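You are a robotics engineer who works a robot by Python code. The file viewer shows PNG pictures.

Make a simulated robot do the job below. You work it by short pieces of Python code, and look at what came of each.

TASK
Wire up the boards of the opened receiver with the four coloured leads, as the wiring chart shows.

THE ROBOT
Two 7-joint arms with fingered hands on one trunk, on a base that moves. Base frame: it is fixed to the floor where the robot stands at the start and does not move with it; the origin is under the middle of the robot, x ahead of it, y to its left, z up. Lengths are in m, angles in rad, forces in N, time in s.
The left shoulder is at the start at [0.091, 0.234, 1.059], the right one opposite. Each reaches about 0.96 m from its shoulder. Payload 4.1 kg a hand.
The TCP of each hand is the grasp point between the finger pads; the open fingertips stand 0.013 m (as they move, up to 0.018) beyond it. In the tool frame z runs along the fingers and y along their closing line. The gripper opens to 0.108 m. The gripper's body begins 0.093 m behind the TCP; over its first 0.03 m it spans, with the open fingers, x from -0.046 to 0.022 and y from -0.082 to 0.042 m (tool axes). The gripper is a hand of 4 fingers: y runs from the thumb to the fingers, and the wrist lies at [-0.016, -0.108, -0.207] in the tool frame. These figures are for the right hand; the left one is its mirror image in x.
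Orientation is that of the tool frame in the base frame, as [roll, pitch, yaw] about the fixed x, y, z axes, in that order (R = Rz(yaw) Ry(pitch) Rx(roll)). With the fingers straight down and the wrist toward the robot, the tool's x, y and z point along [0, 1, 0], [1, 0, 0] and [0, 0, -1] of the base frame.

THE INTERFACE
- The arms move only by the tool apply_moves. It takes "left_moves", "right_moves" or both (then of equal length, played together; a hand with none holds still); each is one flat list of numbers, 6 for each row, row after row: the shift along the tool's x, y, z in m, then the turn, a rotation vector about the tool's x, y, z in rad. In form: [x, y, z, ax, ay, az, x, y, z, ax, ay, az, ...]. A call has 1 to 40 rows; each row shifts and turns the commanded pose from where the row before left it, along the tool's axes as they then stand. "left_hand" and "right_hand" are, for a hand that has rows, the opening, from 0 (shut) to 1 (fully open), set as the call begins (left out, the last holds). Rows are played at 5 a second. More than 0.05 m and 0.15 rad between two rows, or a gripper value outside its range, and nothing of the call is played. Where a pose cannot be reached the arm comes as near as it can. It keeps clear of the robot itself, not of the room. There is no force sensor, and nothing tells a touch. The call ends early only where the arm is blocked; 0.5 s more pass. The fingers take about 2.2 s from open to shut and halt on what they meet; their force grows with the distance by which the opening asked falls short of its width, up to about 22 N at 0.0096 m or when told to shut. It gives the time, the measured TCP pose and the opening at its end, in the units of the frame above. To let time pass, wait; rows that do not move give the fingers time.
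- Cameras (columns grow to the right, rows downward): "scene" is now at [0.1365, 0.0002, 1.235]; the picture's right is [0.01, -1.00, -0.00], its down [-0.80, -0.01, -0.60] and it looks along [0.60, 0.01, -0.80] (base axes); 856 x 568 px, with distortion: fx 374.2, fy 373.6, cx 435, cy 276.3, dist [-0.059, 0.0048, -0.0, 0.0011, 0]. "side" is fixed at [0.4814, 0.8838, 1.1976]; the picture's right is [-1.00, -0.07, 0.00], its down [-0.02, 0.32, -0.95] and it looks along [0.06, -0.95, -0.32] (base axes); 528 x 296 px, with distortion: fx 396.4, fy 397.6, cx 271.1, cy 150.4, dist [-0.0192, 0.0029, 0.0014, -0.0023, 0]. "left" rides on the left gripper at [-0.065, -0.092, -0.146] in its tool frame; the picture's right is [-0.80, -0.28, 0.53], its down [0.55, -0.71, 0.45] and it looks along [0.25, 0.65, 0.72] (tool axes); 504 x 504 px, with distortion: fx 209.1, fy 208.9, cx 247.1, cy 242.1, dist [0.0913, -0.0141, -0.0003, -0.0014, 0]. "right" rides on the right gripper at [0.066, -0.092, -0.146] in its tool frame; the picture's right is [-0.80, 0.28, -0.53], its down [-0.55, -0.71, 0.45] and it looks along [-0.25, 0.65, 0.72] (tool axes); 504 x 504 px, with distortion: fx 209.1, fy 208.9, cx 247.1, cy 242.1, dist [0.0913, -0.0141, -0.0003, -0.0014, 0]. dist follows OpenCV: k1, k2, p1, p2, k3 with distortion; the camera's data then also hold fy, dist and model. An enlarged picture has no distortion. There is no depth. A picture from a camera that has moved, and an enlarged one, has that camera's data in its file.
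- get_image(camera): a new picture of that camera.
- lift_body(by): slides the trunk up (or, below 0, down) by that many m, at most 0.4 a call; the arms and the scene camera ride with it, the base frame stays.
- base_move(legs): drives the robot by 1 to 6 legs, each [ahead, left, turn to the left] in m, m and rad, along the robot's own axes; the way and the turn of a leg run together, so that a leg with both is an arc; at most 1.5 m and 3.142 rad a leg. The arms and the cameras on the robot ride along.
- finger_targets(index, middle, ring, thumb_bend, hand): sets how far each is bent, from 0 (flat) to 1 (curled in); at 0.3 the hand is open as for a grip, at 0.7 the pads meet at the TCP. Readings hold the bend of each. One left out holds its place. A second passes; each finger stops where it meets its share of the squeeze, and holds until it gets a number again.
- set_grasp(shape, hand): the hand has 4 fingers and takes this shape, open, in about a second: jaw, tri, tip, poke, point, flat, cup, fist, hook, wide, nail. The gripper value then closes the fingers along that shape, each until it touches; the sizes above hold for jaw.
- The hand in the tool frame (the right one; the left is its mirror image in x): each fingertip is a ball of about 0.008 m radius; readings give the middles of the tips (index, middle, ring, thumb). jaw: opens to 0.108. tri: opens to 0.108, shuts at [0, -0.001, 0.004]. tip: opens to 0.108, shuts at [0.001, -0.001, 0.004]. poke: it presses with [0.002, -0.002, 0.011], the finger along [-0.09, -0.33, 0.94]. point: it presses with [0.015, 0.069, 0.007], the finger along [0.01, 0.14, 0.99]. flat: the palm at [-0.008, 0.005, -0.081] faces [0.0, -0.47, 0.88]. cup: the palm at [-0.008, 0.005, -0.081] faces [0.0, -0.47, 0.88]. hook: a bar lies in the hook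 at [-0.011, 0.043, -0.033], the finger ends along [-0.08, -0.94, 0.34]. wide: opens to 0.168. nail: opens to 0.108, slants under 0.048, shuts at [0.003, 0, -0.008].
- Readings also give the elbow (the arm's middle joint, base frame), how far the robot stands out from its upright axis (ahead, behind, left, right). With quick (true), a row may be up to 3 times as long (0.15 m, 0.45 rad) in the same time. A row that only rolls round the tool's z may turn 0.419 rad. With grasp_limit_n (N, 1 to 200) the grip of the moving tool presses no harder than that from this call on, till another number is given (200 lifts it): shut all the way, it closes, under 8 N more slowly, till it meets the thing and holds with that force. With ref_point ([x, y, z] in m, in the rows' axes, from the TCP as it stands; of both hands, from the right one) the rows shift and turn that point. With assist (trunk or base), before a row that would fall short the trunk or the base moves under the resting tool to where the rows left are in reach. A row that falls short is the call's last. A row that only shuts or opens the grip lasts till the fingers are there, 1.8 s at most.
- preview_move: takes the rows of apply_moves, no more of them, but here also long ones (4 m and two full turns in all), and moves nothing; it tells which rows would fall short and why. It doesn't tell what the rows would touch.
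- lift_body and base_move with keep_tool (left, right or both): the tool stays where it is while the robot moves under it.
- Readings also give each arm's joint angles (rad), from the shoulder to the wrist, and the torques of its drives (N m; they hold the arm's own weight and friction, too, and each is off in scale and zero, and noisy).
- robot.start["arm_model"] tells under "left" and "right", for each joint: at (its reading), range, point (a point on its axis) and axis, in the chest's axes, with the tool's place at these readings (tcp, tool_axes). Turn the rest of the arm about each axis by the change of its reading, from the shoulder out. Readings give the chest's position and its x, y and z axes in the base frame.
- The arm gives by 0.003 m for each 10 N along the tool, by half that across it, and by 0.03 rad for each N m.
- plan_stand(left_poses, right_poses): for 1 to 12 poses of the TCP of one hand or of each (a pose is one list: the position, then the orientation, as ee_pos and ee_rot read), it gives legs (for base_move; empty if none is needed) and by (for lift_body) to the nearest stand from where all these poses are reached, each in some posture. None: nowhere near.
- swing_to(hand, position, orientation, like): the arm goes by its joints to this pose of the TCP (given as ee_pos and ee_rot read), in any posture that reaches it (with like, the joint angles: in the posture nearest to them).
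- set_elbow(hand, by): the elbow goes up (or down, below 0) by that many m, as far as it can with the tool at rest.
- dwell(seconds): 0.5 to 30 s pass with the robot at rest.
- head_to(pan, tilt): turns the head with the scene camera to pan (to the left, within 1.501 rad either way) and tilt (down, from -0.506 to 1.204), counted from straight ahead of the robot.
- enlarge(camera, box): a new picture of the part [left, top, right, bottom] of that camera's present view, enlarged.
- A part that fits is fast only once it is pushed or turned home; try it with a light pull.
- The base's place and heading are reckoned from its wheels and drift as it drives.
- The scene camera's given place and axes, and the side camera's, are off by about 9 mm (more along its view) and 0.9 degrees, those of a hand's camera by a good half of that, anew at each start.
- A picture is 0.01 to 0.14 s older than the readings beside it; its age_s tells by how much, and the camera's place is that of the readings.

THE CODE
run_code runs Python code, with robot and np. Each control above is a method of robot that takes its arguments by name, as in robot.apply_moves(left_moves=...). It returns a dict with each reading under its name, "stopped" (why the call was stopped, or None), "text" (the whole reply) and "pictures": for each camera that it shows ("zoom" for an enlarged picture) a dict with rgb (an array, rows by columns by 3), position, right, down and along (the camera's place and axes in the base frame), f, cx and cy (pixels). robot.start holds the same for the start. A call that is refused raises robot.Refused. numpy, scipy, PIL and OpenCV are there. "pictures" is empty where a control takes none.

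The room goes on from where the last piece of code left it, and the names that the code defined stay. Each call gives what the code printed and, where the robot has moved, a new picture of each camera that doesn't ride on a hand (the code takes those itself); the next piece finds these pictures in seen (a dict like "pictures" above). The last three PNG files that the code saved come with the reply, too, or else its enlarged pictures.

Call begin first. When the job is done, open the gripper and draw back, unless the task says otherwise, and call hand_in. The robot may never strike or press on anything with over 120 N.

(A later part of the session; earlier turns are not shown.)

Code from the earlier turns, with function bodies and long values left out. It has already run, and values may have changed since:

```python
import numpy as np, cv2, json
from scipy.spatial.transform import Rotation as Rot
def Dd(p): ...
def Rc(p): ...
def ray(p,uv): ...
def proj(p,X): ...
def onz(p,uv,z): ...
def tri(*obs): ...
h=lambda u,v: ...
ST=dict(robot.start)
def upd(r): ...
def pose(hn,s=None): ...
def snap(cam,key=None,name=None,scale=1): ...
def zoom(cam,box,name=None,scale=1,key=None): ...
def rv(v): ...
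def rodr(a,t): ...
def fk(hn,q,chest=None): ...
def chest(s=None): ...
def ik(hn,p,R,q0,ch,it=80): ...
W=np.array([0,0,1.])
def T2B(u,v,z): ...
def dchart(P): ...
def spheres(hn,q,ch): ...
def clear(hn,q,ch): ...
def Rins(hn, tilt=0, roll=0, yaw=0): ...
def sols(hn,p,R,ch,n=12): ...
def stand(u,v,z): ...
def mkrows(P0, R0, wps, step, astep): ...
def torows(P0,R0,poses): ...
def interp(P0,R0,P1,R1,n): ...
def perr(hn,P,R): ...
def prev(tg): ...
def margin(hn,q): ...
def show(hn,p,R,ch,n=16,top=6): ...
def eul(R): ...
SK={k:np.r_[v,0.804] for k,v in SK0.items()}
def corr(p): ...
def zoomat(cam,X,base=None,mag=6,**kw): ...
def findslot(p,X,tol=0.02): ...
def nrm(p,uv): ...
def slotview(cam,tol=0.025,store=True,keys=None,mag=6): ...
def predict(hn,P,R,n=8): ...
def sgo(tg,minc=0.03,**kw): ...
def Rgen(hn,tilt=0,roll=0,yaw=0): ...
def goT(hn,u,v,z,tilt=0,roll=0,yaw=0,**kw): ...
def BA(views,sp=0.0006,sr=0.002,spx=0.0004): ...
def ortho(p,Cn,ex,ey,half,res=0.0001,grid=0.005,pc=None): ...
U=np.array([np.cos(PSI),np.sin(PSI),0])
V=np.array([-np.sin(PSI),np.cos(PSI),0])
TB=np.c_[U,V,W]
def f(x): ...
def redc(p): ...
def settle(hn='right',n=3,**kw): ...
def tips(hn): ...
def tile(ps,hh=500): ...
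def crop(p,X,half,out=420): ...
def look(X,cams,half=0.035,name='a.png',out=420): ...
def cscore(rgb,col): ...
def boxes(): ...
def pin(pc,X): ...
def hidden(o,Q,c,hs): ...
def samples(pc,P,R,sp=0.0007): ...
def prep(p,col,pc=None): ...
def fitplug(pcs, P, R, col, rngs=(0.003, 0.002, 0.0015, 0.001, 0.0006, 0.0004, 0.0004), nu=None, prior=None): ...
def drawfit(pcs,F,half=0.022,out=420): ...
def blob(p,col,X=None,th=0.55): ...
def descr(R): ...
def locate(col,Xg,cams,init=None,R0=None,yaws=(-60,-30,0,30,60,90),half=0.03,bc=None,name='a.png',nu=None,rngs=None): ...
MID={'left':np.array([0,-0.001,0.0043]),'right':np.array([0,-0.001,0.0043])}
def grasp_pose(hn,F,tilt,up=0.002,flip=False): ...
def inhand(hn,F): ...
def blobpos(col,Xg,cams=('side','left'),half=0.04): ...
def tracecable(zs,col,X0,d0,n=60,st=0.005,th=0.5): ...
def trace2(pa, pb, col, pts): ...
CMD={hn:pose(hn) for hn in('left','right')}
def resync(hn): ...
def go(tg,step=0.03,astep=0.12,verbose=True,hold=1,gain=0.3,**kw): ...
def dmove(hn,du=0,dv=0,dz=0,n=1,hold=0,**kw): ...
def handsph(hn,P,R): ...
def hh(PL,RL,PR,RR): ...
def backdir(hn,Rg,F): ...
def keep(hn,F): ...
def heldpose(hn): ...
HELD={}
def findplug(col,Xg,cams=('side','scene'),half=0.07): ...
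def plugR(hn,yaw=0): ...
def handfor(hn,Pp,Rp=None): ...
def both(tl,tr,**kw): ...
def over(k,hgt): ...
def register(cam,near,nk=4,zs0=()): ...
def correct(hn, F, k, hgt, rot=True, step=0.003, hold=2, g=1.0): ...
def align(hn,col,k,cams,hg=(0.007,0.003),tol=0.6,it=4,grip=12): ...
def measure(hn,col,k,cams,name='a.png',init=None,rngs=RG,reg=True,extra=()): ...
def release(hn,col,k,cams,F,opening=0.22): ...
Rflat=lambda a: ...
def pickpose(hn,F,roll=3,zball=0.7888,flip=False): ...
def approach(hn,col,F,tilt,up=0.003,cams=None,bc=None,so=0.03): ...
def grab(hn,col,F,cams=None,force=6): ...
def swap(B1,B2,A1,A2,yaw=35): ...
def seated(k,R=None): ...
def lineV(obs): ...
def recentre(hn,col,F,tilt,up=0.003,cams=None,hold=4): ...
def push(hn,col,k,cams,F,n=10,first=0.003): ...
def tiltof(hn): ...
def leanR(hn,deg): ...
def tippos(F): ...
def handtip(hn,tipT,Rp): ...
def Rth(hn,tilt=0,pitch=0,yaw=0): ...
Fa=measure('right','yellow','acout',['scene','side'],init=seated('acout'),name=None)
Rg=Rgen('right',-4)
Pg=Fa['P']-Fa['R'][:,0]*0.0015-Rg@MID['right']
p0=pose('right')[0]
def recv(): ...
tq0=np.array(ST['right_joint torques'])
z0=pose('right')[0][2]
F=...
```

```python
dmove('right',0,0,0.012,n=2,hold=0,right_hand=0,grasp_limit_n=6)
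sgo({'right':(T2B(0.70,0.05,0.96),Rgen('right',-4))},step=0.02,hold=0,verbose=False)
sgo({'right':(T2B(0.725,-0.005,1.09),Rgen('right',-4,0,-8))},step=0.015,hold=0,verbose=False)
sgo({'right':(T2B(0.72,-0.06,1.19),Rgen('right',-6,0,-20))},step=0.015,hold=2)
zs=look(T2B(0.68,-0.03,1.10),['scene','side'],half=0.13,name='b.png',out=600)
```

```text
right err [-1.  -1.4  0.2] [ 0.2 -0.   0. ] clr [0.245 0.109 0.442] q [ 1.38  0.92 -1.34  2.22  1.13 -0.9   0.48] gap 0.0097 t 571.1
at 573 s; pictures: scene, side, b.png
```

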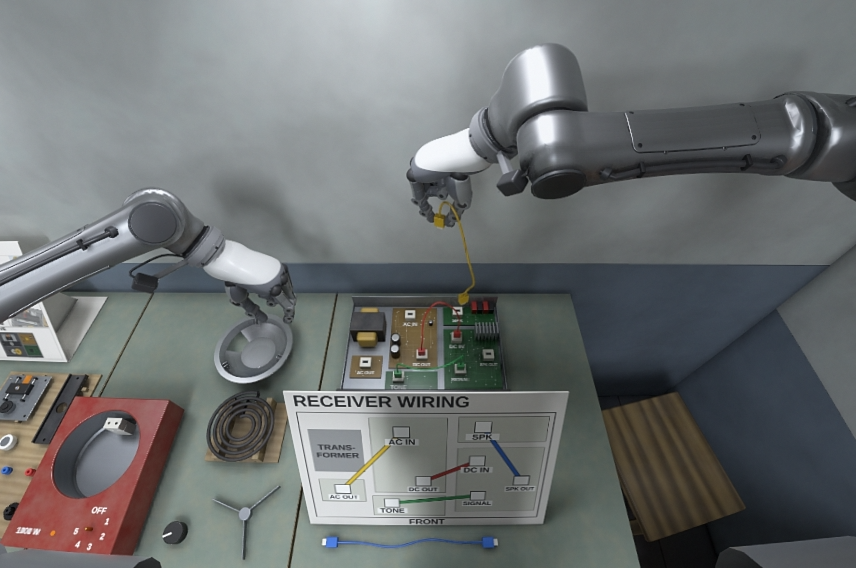

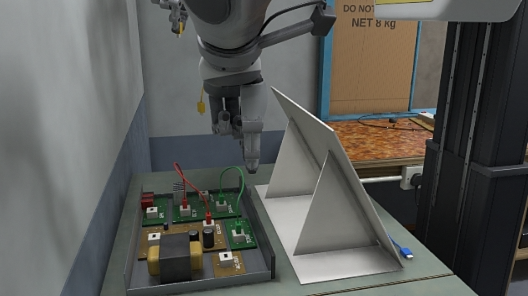

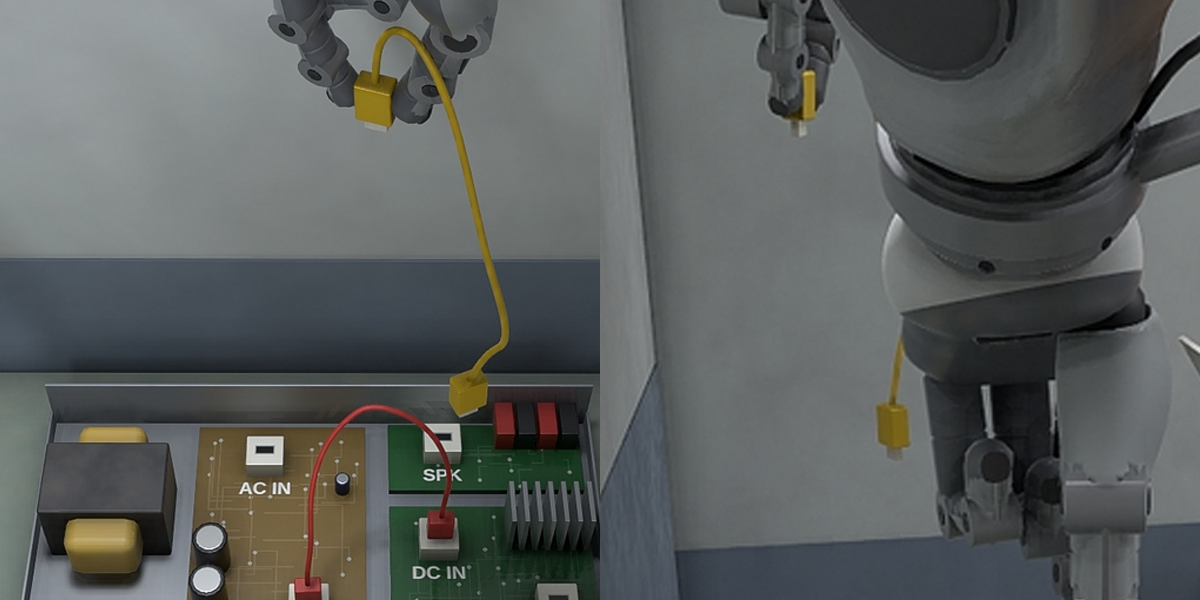

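```python
P,R=heldpose('right')
Fr=locate('yellow',P,['side','scene','right'],init=P,R0=R,yaws=(0,),name='b.png'); inhand('right',Fr); keep('right',Fr)
X=findplug('yellow',T2B(0.665,-0.12,1.03),('side','scene','left'),half=0.05)
F=locate('yellow',X,['side','scene','left'],init=X,yaws=(-60,-30,0,30,60))
print(ST['t'])
```

```text
yellow [ 0.7165 -0.0616  1.1842] axis [ 0.056 -0.038 -0.998] width [ 0.338  0.941 -0.017] yaw -19.8 ['side', 'scene', 'right'] [(51, 110), (84, 106), (46, 90)] sh [[0.2, -0.0, -0.4], [-0.0, -0.3, 0.3], [-0.2, 0.3, 0.1]]
right plug in tool mm [ 2.9 -1.   5.7] axis [ 0.038 -0.019  0.999] width [0.006 1.    0.019] | tips in plug frame [[-1.0, 12.8, 1.8], [-2.7, -14.4, 3.5]] gap 0.0097
found [ 0.6817 -0.1061  1.0288] [0.0005, 0.0001, 0.0005]
yellow [ 0.6817 -0.1059  1.0289] axis [-0.01  -0.014 -1.   ] width [-0.445  0.895 -0.008] yaw 26.4 ['side', 'scene', 'left'] [(89, 111), (51, 97), (93, 109)] sh [[-0.2, -0.3, -0.2], [-0.3, -0.2, 0.2], [0.5, 0.5, 0.0]]
571.1
at 573 s; pictures: b.png, a.png
```

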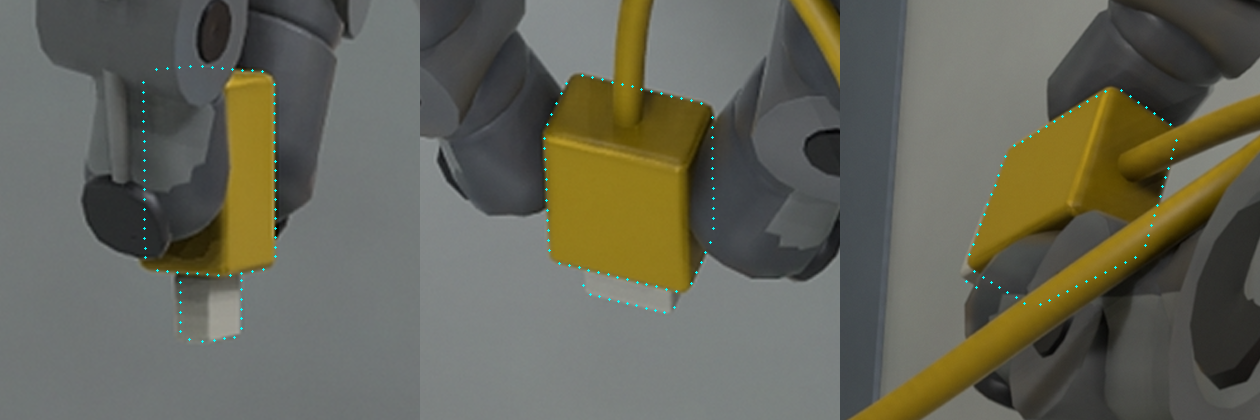

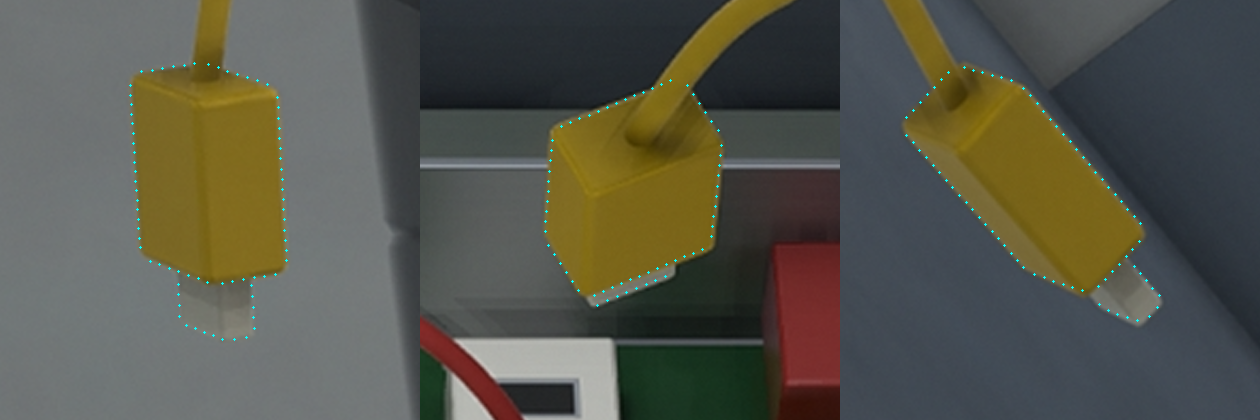

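```python
def gpose(hn,F,tilt,up=0.003,mode='w',want=None):
    a=F['R'][:,0]; w=F['R'][:,1 if mode=='w' else 2]
    if want is None: want=(V if hn=='right' else -V) if mode=='w' else U
    y=w*np.sign(w@want); R=np.c_[np.cross(y,a),y,a]
    R=R@rv([0,np.radians(tilt)*(1 if hn=='right' else -1),0])
    return F['P']-a*up-R@MID[hn],R
PR,RR=pose('right')
for mode in 'wt':
    for t in (17,21,25,30):
        Pg,Rg=gpose('left',F,t,mode=mode); print(mode,t,hh(Pg,Rg,PR,RR),hh(Pg+backdir('left',Rg,F)*0.03,Rg,PR,RR))
ch=chest()
for k in ('acout','acin'):
    for t in (20,30):
        print(k,t); show('left',np.r_[SK[k][:2],0.826],Rth('left',t),ch,n=14,top=5)
print(np.round(ST['left_joint angles'],2),np.array(ST['left_elbow'])@TB)
```

```text
w 17 (np.float64(-0.014), np.int64(18), np.int64(0)) (np.float64(-0.005), np.int64(18), np.int64(0))
w 21 (np.float64(-0.011), np.int64(18), np.int64(0)) (np.float64(0.003), np.int64(18), np.int64(0))
w 25 (np.float64(-0.006), np.int64(18), np.int64(0)) (np.float64(0.012), np.int64(18), np.int64(0))
w 30 (np.float64(0.004), np.int64(18), np.int64(0)) (np.float64(0.02), np.int64(21), np.int64(2))
t 17 (np.float64(0.042), np.int64(15), np.int64(11)) (np.float64(0.055), np.int64(15), np.int64(11))
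t 21 (np.float64(0.046), np.int64(15), np.int64(11)) (np.float64(0.06), np.int64(15), np.int64(11))
t 25 (np.float64(0.05), np.int64(15), np.int64(11)) (np.float64(0.065), np.int64(4), np.int64(0))
t 30 (np.float64(0.057), np.int64(15), np.int64(11)) (np.float64(0.068), np.int64(4), np.int64(0))
acout 20
   [ 0.06  0.57 -0.79  1.83  0.09 -0.81  1.09] m 0.68 [-0.005  0.153  0.068] elb [0.27 0.37 1.06]
   [ 0.05  0.55 -0.76  1.83  0.1  -0.82  1.05] m 0.68 [-0.006  0.153  0.068] elb [0.27 0.36 1.05]
   [ 0.    0.47 -0.67  1.84  0.12 -0.85  0.91] m 0.68 [-0.009  0.153  0.068] elb [0.25 0.34 1.04]
   [ 0.    0.47 -0.66  1.84  0.13 -0.85  0.91] m 0.68 [-0.009  0.153  0.068] elb [0.25 0.34 1.04]
   [-0.07  0.29 -0.48  1.84  0.16 -0.92  0.63] m 0.67 [-0.017  0.153  0.068] elb [0.23 0.28 1.02]
acout 30
   [ 0.28  0.83 -1.17  1.74 -0.13 -0.47  1.78] m 0.78 [0.033 0.153 0.061] elb [0.34 0.44 1.13]
   [ 0.26  0.82 -1.14  1.74 -0.1  -0.48  1.72] m 0.77 [0.032 0.153 0.06 ] elb [0.33 0.44 1.12]
   [ 0.09  0.67 -0.85  1.79  0.17 -0.58  1.22] m 0.72 [0.026 0.153 0.061] elb [0.28 0.4  1.08]
   [-0.04  0.45 -0.56  1.82  0.35 -0.73  0.76] m 0.69 [0.016 0.153 0.06 ] elb [0.24 0.33 1.04]
   [-0.12 -0.01 -0.11  1.83  0.42 -1.03  0.15] m 0.40 [-0.02   0.153  0.06 ] elb [0.22 0.18 1.01]
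acin 20
   [ 0.64  0.55 -1.33  1.45  0.11 -0.69  1.68] m 0.95 [0.026 0.028 0.068] elb [0.47 0.33 1.13]
   [ 0.59  0.52 -1.25  1.45  0.12 -0.71  1.58] m 0.92 [0.017 0.028 0.068] elb [0.46 0.33 1.11]
   [ 0.48  0.44 -1.04  1.45  0.14 -0.76  1.34] m 0.84 [-0.006  0.028  0.068] elb [0.43 0.31 1.08]
   [ 0.34  0.27 -0.74  1.44  0.14 -0.84  0.98] m 0.67 [-0.037  0.028  0.068] elb [0.39 0.25 1.04]
   [ 0.57  0.49 -0.85  1.32 -2.66  0.71 -2.18] m 0.21 [0.015 0.028 0.068] elb [0.46 0.32 1.11]
acin 30
   [ 0.49  0.51 -1.1   1.42  0.18 -0.53  1.47] m 0.91 [0.017 0.028 0.061] elb [0.43 0.33 1.09]
   [ 0.42  0.44 -0.96  1.43  0.24 -0.59  1.27] m 0.84 [0.004 0.028 0.06 ] elb [0.41 0.31 1.07]
   [ 0.26  0.17 -0.51  1.44  0.32 -0.77  0.7 ] m 0.57 [-0.044  0.028  0.06 ] elb [0.36 0.23 1.03]
   [ 0.22  0.   -0.3   1.43  0.3  -0.85  0.45] m 0.40 [-0.053  0.028  0.06 ] elb [0.34 0.17 1.02]
   [ 0.84  0.63 -1.36  1.28 -2.64  0.38 -1.59] m 0.22 [0.065 0.028 0.06 ] elb [0.53 0.34 1.19]
[ 0.54  1.2  -0.7   2.07  1.75 -1.15 -0.8 ] [0.3879 0.5168 1.2797]
at 573 s; pictures: none, as the robot has not moved
```

```python
r=sgo({'right':(T2B(0.715,-0.07,1.20),Rgen('right',-10,-28,-28))},step=0.01,astep=0.07,hold=4)
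X=findplug('yellow',T2B(0.665,-0.08,1.04),('side','scene','left'),half=0.06)
F=locate('yellow',X,['side','scene','left'],init=X,yaws=(-40,0,40))
PR,RR=pose('right')
for t in (17,21,25):
    Pg,Rg=gpose('left',F,t); print(t,hh(Pg,Rg,PR,RR),hh(Pg+backdir('left',Rg,F)*0.03,Rg,PR,RR))
P,R=heldpose('right')
Fr=locate('yellow',P,['side','scene','right'],init=P,R0=R,yaws=(0,),name='b.png'); inhand('right',Fr); keep('right',Fr)
```

```text
right err [-2.4  0.2  0.5] [ 0.3 -0.2  0.1] clr [0.263 0.1   0.436] q [ 1.64  0.71 -1.44  2.03  1.47 -1.32  0.51] gap 0.0097 t 575.1
found [ 0.6726 -0.0961  1.0484] [0.0002, 0.0003, 0.0003]
yellow [ 0.6722 -0.0955  1.0487] axis [ 0.007  0.001 -1.   ] width [-0.439  0.898 -0.003] yaw 26.0 ['side', 'scene', 'left'] [(61, 112), (48, 84), (97, 110)] sh [[-0.2, -0.0, -0.2], [-0.2, -0.3, 0.1], [0.4, 0.4, 0.0]]
17 (np.float64(-0.018), np.int64(19), np.int64(3)) (np.float64(-0.014), np.int64(18), np.int64(2))
21 (np.float64(-0.016), np.int64(19), np.int64(3)) (np.float64(-0.006), np.int64(18), np.int64(2))
25 (np.float64(-0.011), np.int64(19), np.int64(3)) (np.float64(0.003), np.int64(18), np.int64(2))
yellow [ 0.7105 -0.0724  1.1957] axis [-0.094 -0.495 -0.864] width [ 0.394  0.779 -0.488] yaw -26.8 ['side', 'scene', 'right'] [(59, 109), (69, 110), (44, 90)] sh [[0.2, -0.1, 0.1], [0.2, -0.5, 0.3], [-0.4, 0.6, -0.4]]
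right plug in tool mm [ 1.6 -0.6  5.6] axis [ 0.025 -0.024  0.999] width [0.022 0.999 0.024] | tips in plug frame [[-0.9, 12.4, 0.8], [-2.4, -14.8, 2.0]] gap 0.0097
at 575 s; pictures: scene, side, a.png, b.png
```

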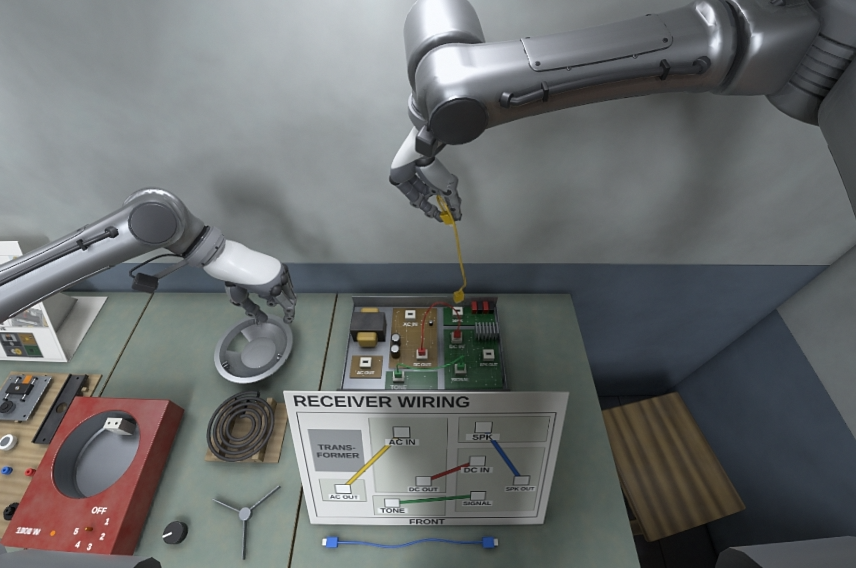

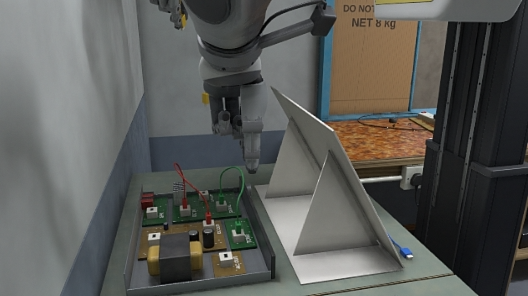

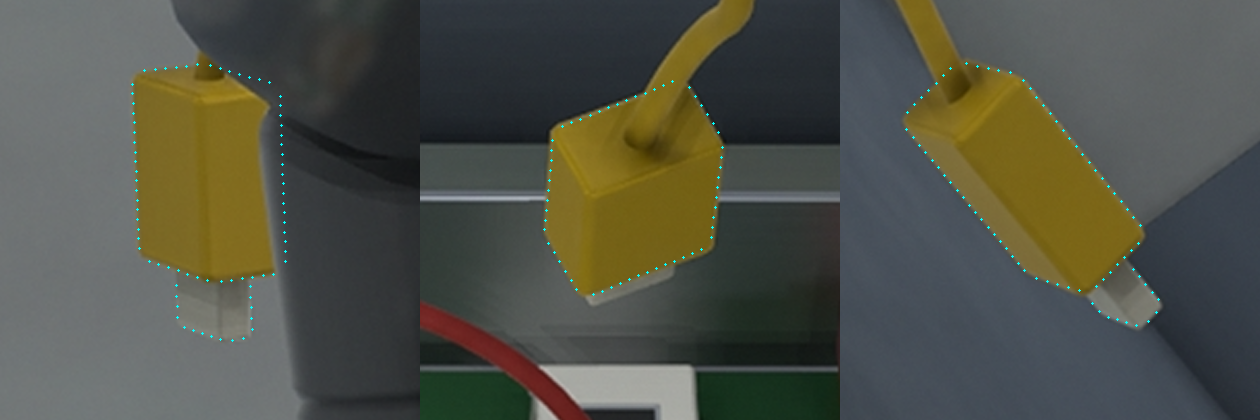

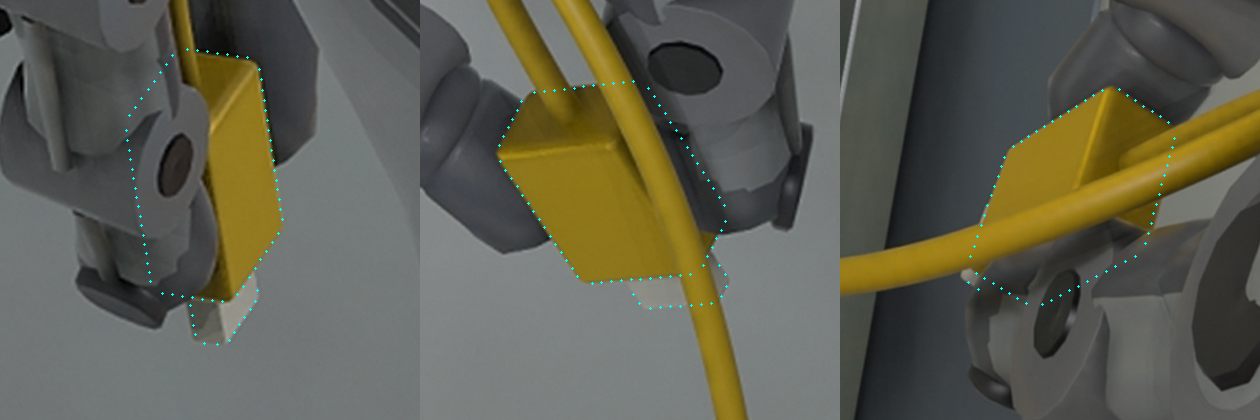

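```python
def hangcheck(Xg,ts=(17,21,25),half=0.07,col='yellow'):
    X=findplug(col,Xg,('side','scene','left'),half=half)
    F=locate(col,X,['side','scene','left'],init=X,yaws=(-40,0,40))
    PR,RR=pose('right')
    for t in ts:
        Pg,Rg=gpose('left',F,t); print(t,hh(Pg,Rg,PR,RR),hh(Pg+backdir('left',Rg,F)*0.03,Rg,PR,RR))
    return F
tg=(T2B(0.76,-0.05,1.215),Rgen('right',-35,28,-10)); print(predict('right',*tg))
r=sgo({'right':tg},step=0.01,astep=0.09,hold=4)
if r: F=hangcheck(T2B(0.70,-0.10,1.02))
```

```text
(array([0.1821, 0.0989, 0.4299]), True, array([ 0.9647,  0.9305, -1.2206,  2.2187,  0.0886, -0.6132,  0.6495]))
right err [-0.1 -0.7  1.2] [ 0.1 -0.3 -0.1] clr [0.181 0.11  0.432] q [ 0.95  0.92 -1.2   2.23  0.09 -0.63  0.62] gap 0.0097 t 578.8
found [ 0.7159 -0.0924  1.0268] [0.0002, 0.0001, 0.0002]
yellow [ 0.7158 -0.0919  1.027 ] axis [-0.026  0.005 -1.   ] width [-0.442  0.897  0.016] yaw 26.3 ['side', 'scene', 'left'] [(84, 109), (54, 100), (90, 107)] sh [[-0.1, -0.3, -0.3], [-0.3, -0.1, 0.1], [0.4, 0.4, 0.1]]
17 (np.float64(0.005), np.int64(19), np.int64(0)) (np.float64(0.014), np.int64(19), np.int64(0))
21 (np.float64(0.009), np.int64(19), np.int64(0)) (np.float64(0.023), np.int64(19), np.int64(0))
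25 (np.float64(0.016), np.int64(19), np.int64(0)) (np.float64(0.032), np.int64(19), np.int64(0))
at 580 s; pictures: scene, side, a.png
```

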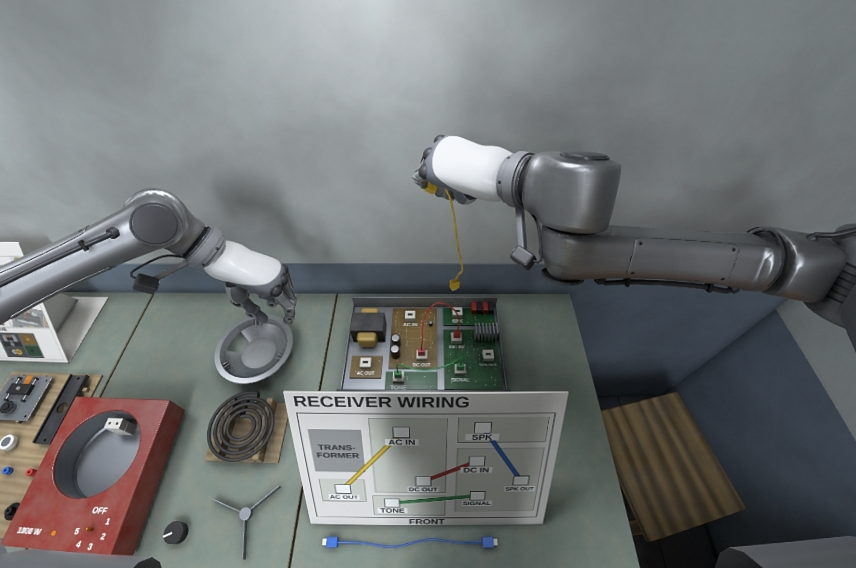

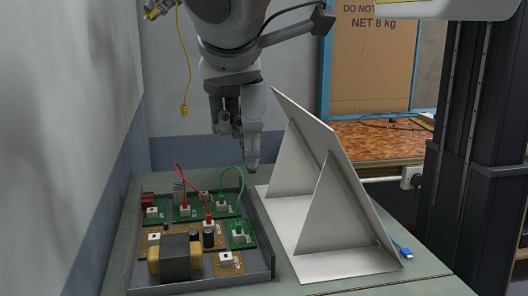

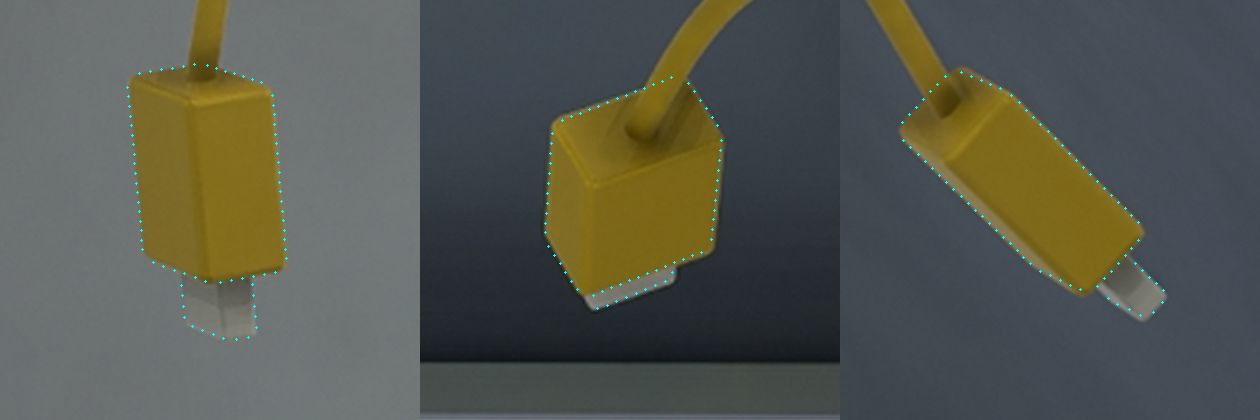

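```python
tg=(T2B(0.765,-0.09,1.215),Rgen('right',-28,30,-42)); print(predict('right',*tg))
r=sgo({'right':tg},step=0.008,astep=0.08,hold=4)
if r: F=hangcheck(T2B(0.705,-0.10,1.025))
P,R=heldpose('right')
Fr=locate('yellow',P,['side','scene','right'],init=P,R0=R,yaws=(0,),name='b.png'); inhand('right',Fr)
```

```text
(array([0.179 , 0.097 , 0.3836]), True, array([ 0.8627,  0.77  , -1.1317,  2.3009, -0.0657, -1.2365,  0.8552]))
right err [-1.  -0.2  1. ] [-0.   0.3  0.1] clr [0.185 0.099 0.387] q [ 0.87  0.78 -1.14  2.31 -0.06 -1.25  0.86] gap 0.0097 t 581.8
found [ 0.7127 -0.1056  1.0288] [0.0003, 0.0001, 0.0003]
yellow [ 0.7125 -0.1051  1.0288] axis [ 0.003  0.027 -1.   ] width [-0.44   0.898  0.023] yaw 26.1 ['side', 'scene', 'left'] [(92, 109), (37, 96), (88, 106)] sh [[-0.1, -0.2, -0.2], [-0.4, -0.4, 0.0], [0.4, 0.6, 0.2]]
17 (np.float64(0.029), np.int64(19), np.int64(2)) (np.float64(0.035), np.int64(18), np.int64(0))
21 (np.float64(0.033), np.int64(19), np.int64(1)) (np.float64(0.04), np.int64(18), np.int64(0))
25 (np.float64(0.038), np.int64(19), np.int64(1)) (np.float64(0.047), np.int64(18), np.int64(0))
yellow [ 0.7668 -0.0894  1.2098] axis [ 0.63  -0.017 -0.776] width [0.601 0.645 0.473] yaw -43.0 ['side', 'scene', 'right'] [(66, 129), (33, 71), (53, 88)] sh [[-0.3, -0.0, 0.5], [0.1, -0.2, 0.2], [0.2, 0.2, -0.7]]
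right plug in tool mm [ 1.7 -0.9  6.6] axis [-0.015 -0.031  0.999] width [0.    1.    0.031] | tips in plug frame [[-2.0, 12.7, 0.6], [-3.2, -14.5, 2.5]] gap 0.0097
at 582 s; pictures: scene, side, a.png, b.png
```

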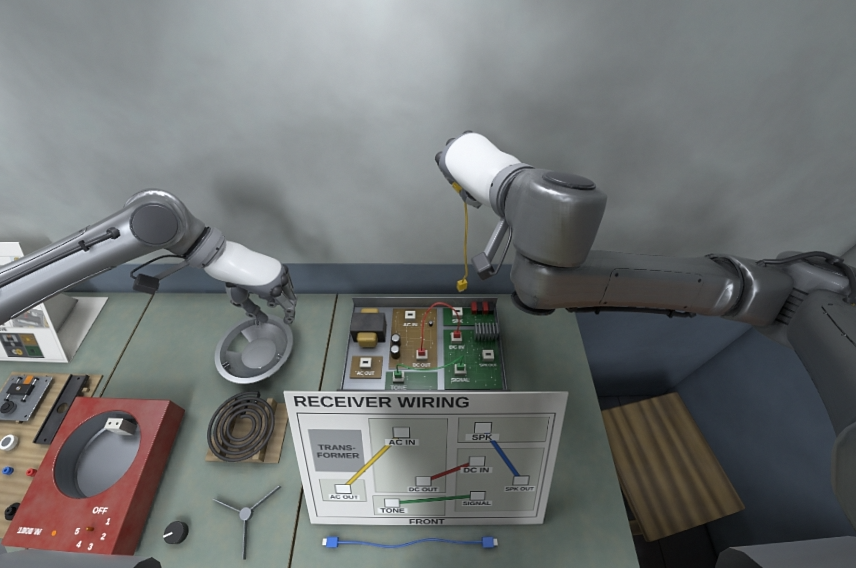

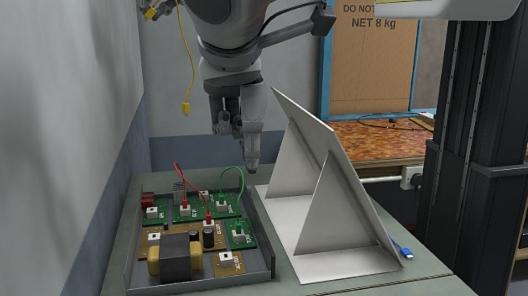

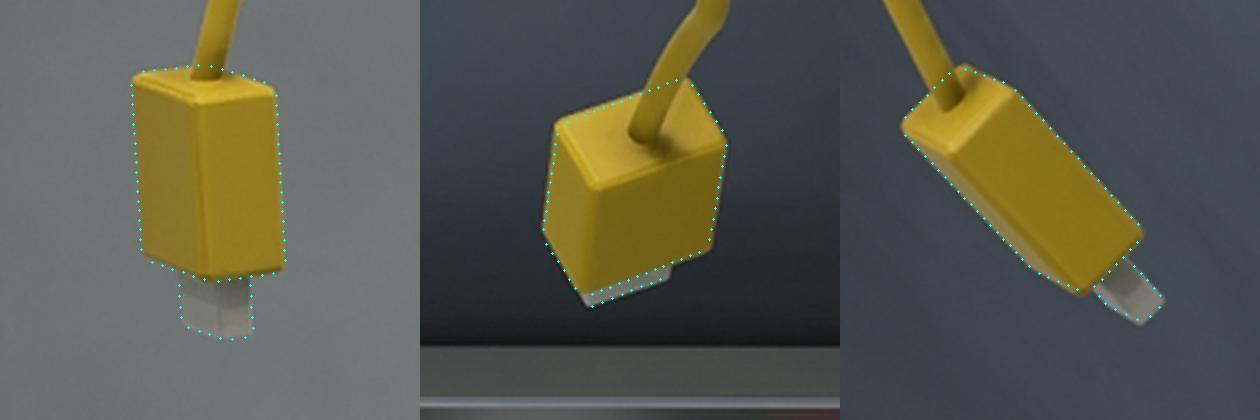

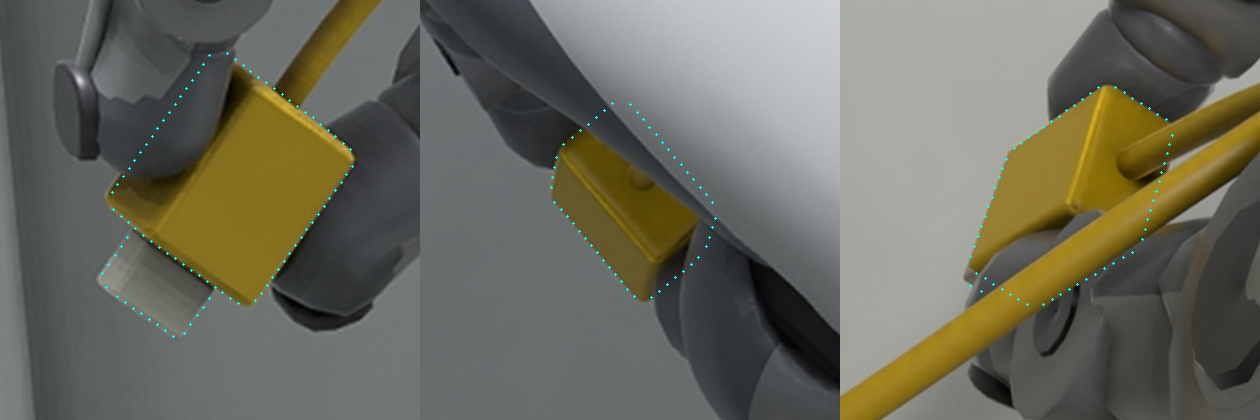

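```python
keep('right',Fr)
F=approach('left','yellow',F,17,bc=('side','scene','left'))
```

```text
hand gaps (np.float64(0.029), np.int64(19), np.int64(2)) (np.float64(0.035), np.int64(18), np.int64(0)) (np.float64(0.089), np.int64(4), np.int64(11))
left err [ 0.3 -0.5 -0.6] [0.1 0.1 0.1] clr [0.132 0.058 0.282] q [ 0.9   0.52 -0.96  1.75  1.24 -1.1   0.15] gap 0.035 t 586.3
found [ 0.7124 -0.1072  1.0288] [0.0005, 0.0003, 0.0007]
yellow [ 0.7123 -0.107   1.0289] axis [ 0.002  0.022 -1.   ] width [-0.427  0.904  0.019] yaw 25.3 ['side', 'scene', 'left'] [(89, 109), (45, 96), (42, 79)] sh [[-0.3, -0.1, -0.2], [-0.5, 0.1, -0.2], [0.7, -0.1, 0.4]]
yellow [ 0.7123 -0.1069  1.0289] axis [ 0.002  0.022 -1.   ] width [-0.428  0.904  0.019] yaw 25.3 ['side', 'scene', 'left'] [(88, 109), (45, 96), (45, 79)] sh [[-0.3, -0.1, -0.3], [-0.5, 0.1, -0.2], [0.7, -0.0, 0.5]]
left err [-0.4 -0.9 -1.3] [-0.1  0.1 -0. ] clr [0.12  0.085 0.282] q [ 0.87  0.52 -0.98  1.83  1.19 -1.1   0.21] gap 0.035 t 588.1
yellow [ 0.7126 -0.1068  1.0289] axis [-0.009 -0.001 -1.   ] width [-0.383  0.924  0.003] yaw 22.5 ['side', 'scene', 'left'] [(46, 109), (73, 101), (50, 80)] sh [[-0.3, -0.0, -0.2], [-0.5, 0.0, -0.3], [0.8, 0.0, 0.4]]
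left plug in tool mm [ 1.1 -1.6  5.7] axis [0.275 0.015 0.961] width [ 0.051 -0.999  0.001] | tips in plug frame [[0.2, -28.2, 0.9], [-2.0, 24.2, 0.4]] gap 0.035
at 588 s; pictures: scene, side, a.png
```

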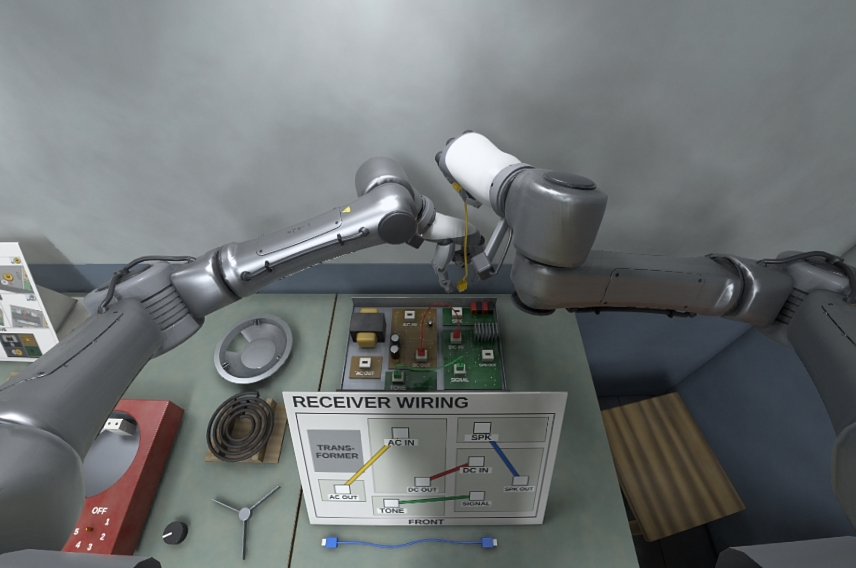

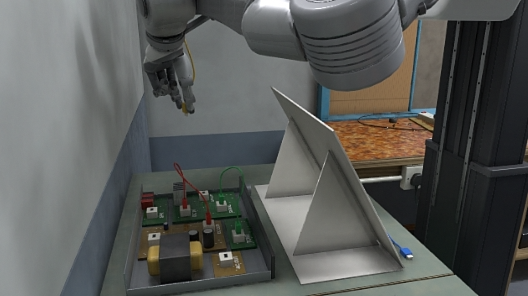

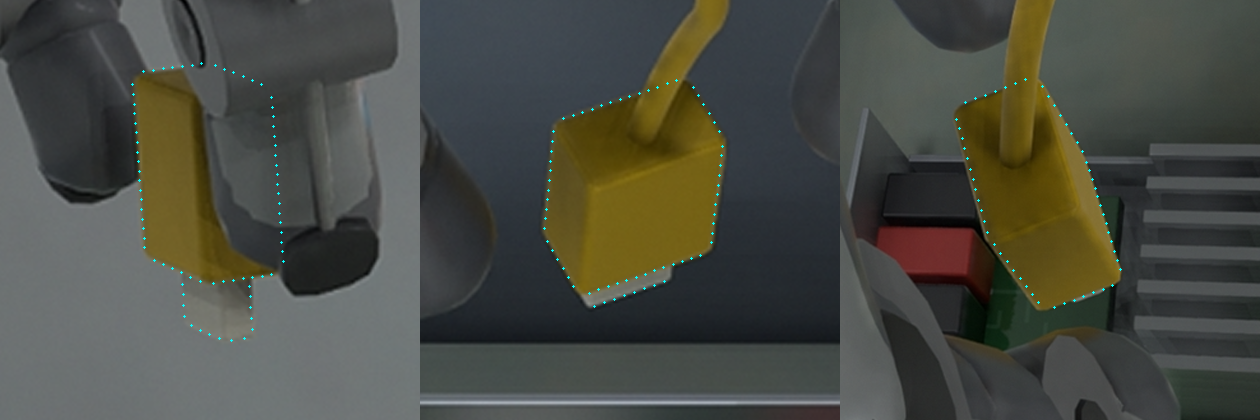

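```python
Pg,Rg=grasp_pose('left',F,17,0.003); print(perr('left',Pg,Rg))
go({'left':(Pg,Rg)},step=0.004,astep=0.04,hold=2); inhand('left',F)
F=grab('left','yellow',F)
P,R=heldpose('right')
Fr=locate('yellow',P,['side','scene','right'],init=P,R0=R,yaws=(0,),name='b.png'); inhand('right',Fr)
```

```text
(array([-0.7987, -1.0083, -1.2222]), array([ 1.2523, -0.6094,  2.7761]))
left err [ 0.9 -0.3 -0.3] [-0.3  0.  -0.1] clr [0.123 0.083 0.283] q [ 0.88  0.52 -0.97  1.8   1.26 -1.09  0.12] gap 0.035 t 589.0
left plug in tool mm [-0.4 -1.6  7.1] axis [ 0.295 -0.005  0.956] width [-0.003 -1.    -0.004] | tips in plug frame [[-1.3, -28.2, 1.2], [-2.4, 24.2, 3.4]] gap 0.035
yellow [ 0.7113 -0.1061  1.0289] axis [-0.004  0.013 -1.   ] width [-0.353  0.936  0.014] yaw 20.7 ['side', 'scene', 'left'] [(43, 108), (77, 100), (33, 80)] sh [[0.3, 0.1, -0.1], [-0.1, -0.1, -0.1], [-0.2, 0.1, 0.1]]
left plug in tool mm [-1.3 -2.8  7.3] axis [ 0.305 -0.013  0.952] width [ 0.027 -0.999 -0.023] | tips in plug frame [[-2.7, -13.8, 1.3], [-4.0, 13.1, 2.4]] gap 0.0093
yellow [ 0.771  -0.0912  1.2075] axis [ 0.618 -0.026 -0.786] width [0.611 0.645 0.459] yaw -43.4 ['side', 'scene', 'right'] [(3, 129), (32, 70), (57, 91)] sh [[0.1, 0.0, -0.3], [-0.3, -0.3, -0.4], [0.2, 0.3, 0.7]]
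right plug in tool mm [ 0.9  0.7 10.2] axis [-0.012 -0.048  0.999] width [0.001 0.999 0.048] | tips in plug frame [[-5.7, 10.8, -0.1], [-6.5, -16.3, 1.8]] gap 0.0097
at 592 s; pictures: scene, side, a.png, b.png
```

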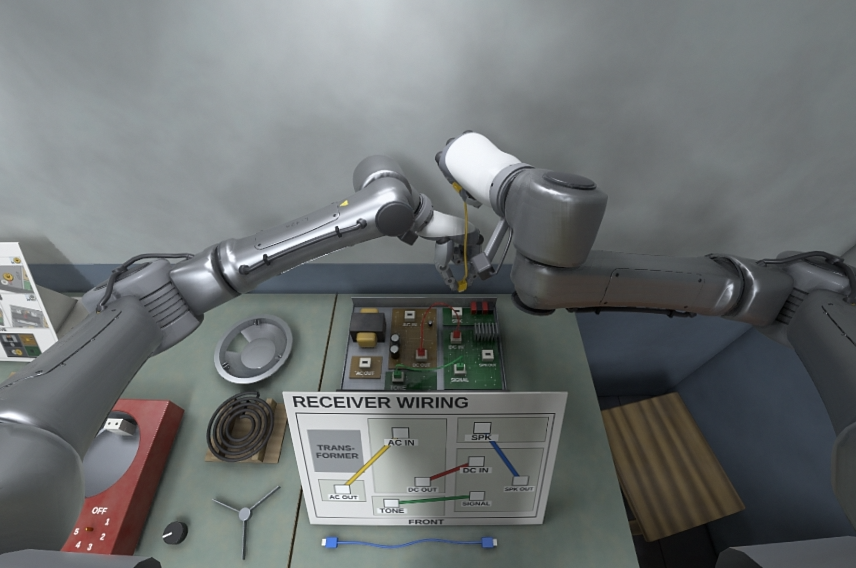

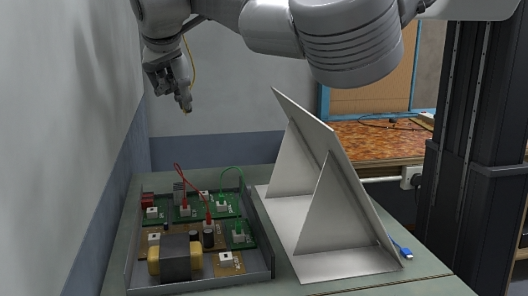

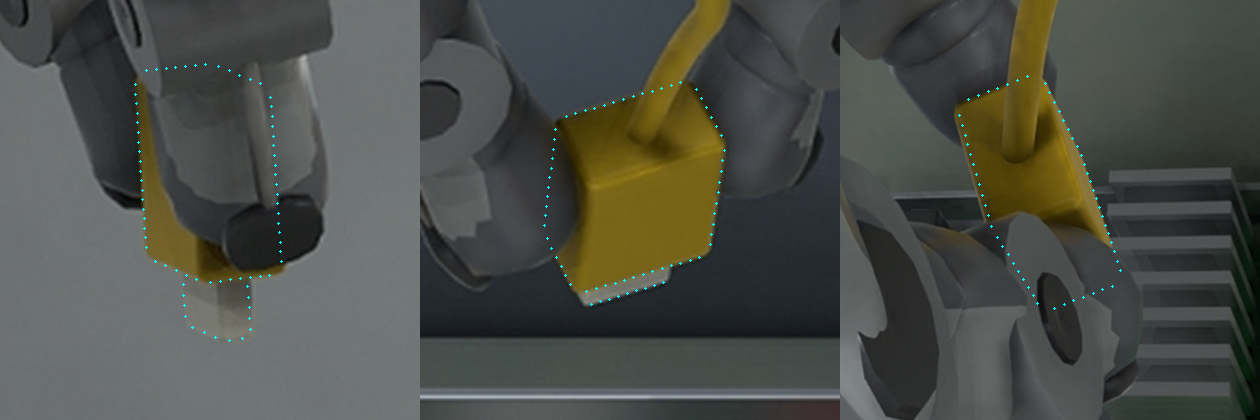

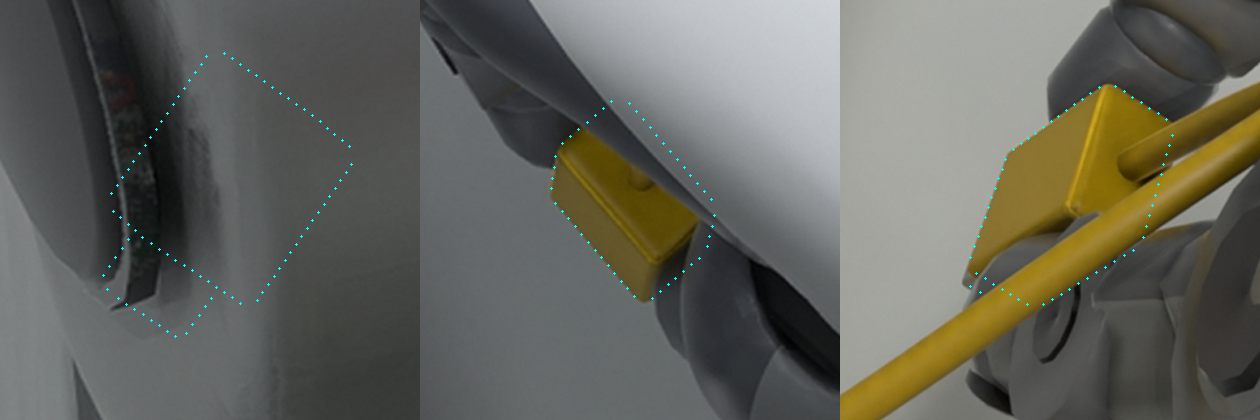

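```python
settle('left',2,left_hand=0.22,grasp_limit_n=200)
F=locate('yellow',F['P'],['side','scene','left'],init=F['P'],R0=F['R'],yaws=(0,),name=None); inhand('left',F)
tw=(tips('left')[[0,3]]-F['P'])@F['R']; d=-F['R'][:,2]*tw[:,2].mean()*1.1 - F['R'][:,1]*tw[:,1].mean()*0.7; print(d@TB)
dmove('left',*(d@TB),n=1,hold=3); inhand('left',F)
F=grab('left','yellow',F)
```

```text
yellow [ 0.7116 -0.1083  1.0288] axis [-0.017 -0.003 -1.   ] width [-0.355  0.935  0.003] yaw 20.8 ['side', 'scene', 'left'] [(38, 106), (74, 101), (54, 80)] sh [[0.3, 0.0, -0.2], [-0.1, -0.1, -0.1], [-0.2, 0.1, 0.2]]
left plug in tool mm [-1.8 -0.7  7.6] axis [ 0.287 -0.003  0.958] width [ 0.028 -1.    -0.012] | tips in plug frame [[-3.1, -19.6, 3.0], [-3.7, 18.8, 3.7]] gap 0.0252
[-0.0035 -0.001   0.0001]
left plug in tool mm [1.  0.7 5.7] axis [ 0.288 -0.003  0.958] width [ 0.028 -1.    -0.012] | tips in plug frame [[-2.0, -18.3, -0.3], [-2.6, 20.1, 0.4]] gap 0.0253
yellow [ 0.7115 -0.1075  1.0288] axis [-0.     0.011 -1.   ] width [-0.336  0.942  0.01 ] yaw 19.6 ['side', 'scene', 'left'] [(44, 107), (74, 100), (31, 81)] sh [[-0.2, -0.0, 0.1], [-0.3, -0.5, -0.3], [0.5, 0.6, 0.2]]
left plug in tool mm [ 1.2 -0.1  5.6] axis [ 0.307 -0.009  0.952] width [ 0.045 -0.999 -0.024] | tips in plug frame [[-2.4, -13.5, -0.8], [-3.0, 14.8, -0.8]] gap 0.0123
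at 596 s; pictures: scene, side, a.png
```

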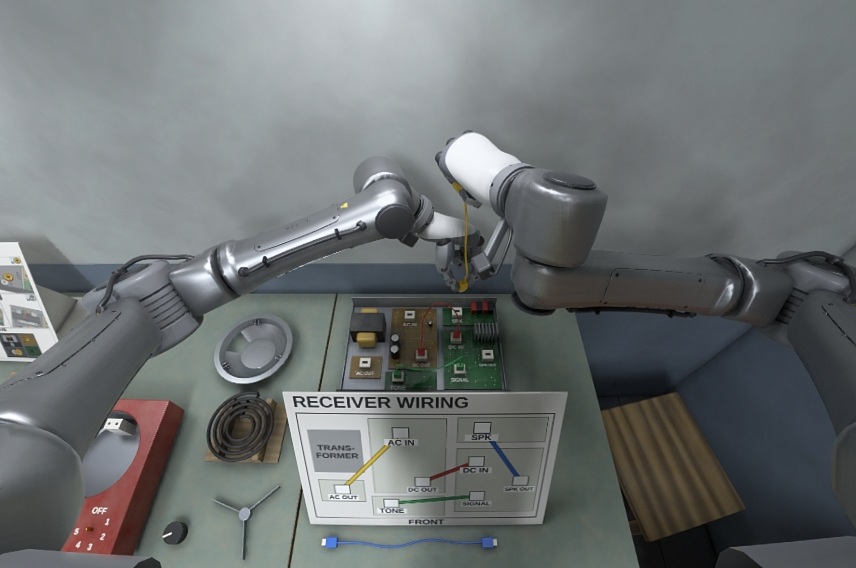

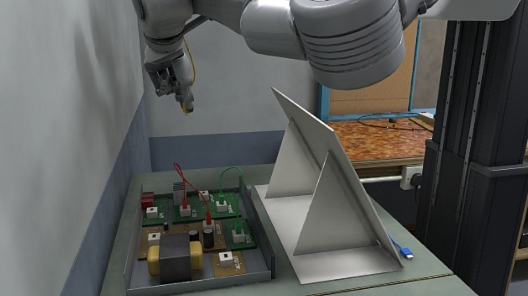

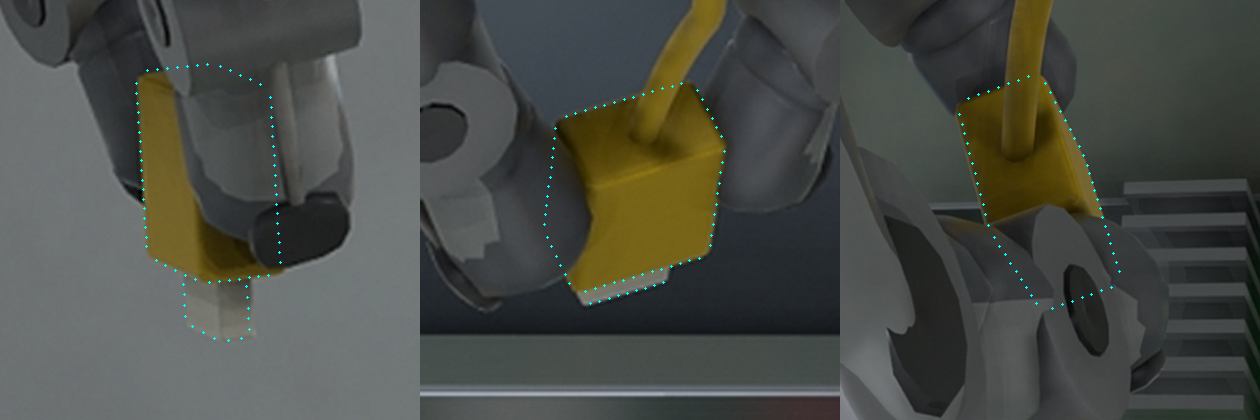

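```python
HELD['right']=(np.array([0.0017,-0.0009,0.0066]),Rot.from_matrix(np.array([[-0.012,0.01,-1],[-0.02,1,0.01],[1,0.02,-0.012]])).as_matrix())
print(np.linalg.det(HELD['right'][1]),tiltof('right'),tiltof('left'))
RpR=np.c_[-W,V,np.cross(-W,V)]
r=both(handfor('left',T2B(0.68,-0.01,1.04),plugR('left',10)),(T2B(0.76,-0.11,1.16),Rgen('right',-16,16,-22)),step=0.018,astep=0.08,hold=0,verbose=False)
if r: r=both(handfor('left',T2B(0.668,0.08,0.99),plugR('left')),handfor('right',T2B(0.765,-0.04,1.02),RpR),step=0.018,astep=0.08,hold=0,verbose=False)
if r: r=both(handfor('left',T2B(0.662,0.10,0.885),plugR('left')),handfor('right',over('acin',0.03),RpR),step=0.018,astep=0.08,hold=2)
zs=look(T2B(0.73,0.04,0.87),['scene','side'],half=0.12,name='b.png',out=600)
```

```text
1.0000000000000004 0.6932095272114458 17.854033524625493
hand gap 0.036
hand gap 0.048
hand gap 0.048
UNSAFE right [0.1411 0.0186 0.1101] True [ 1.11  0.34 -1.52  1.14  1.81 -0.6  -0.82]
at 604 s; pictures: scene, side, b.png
```

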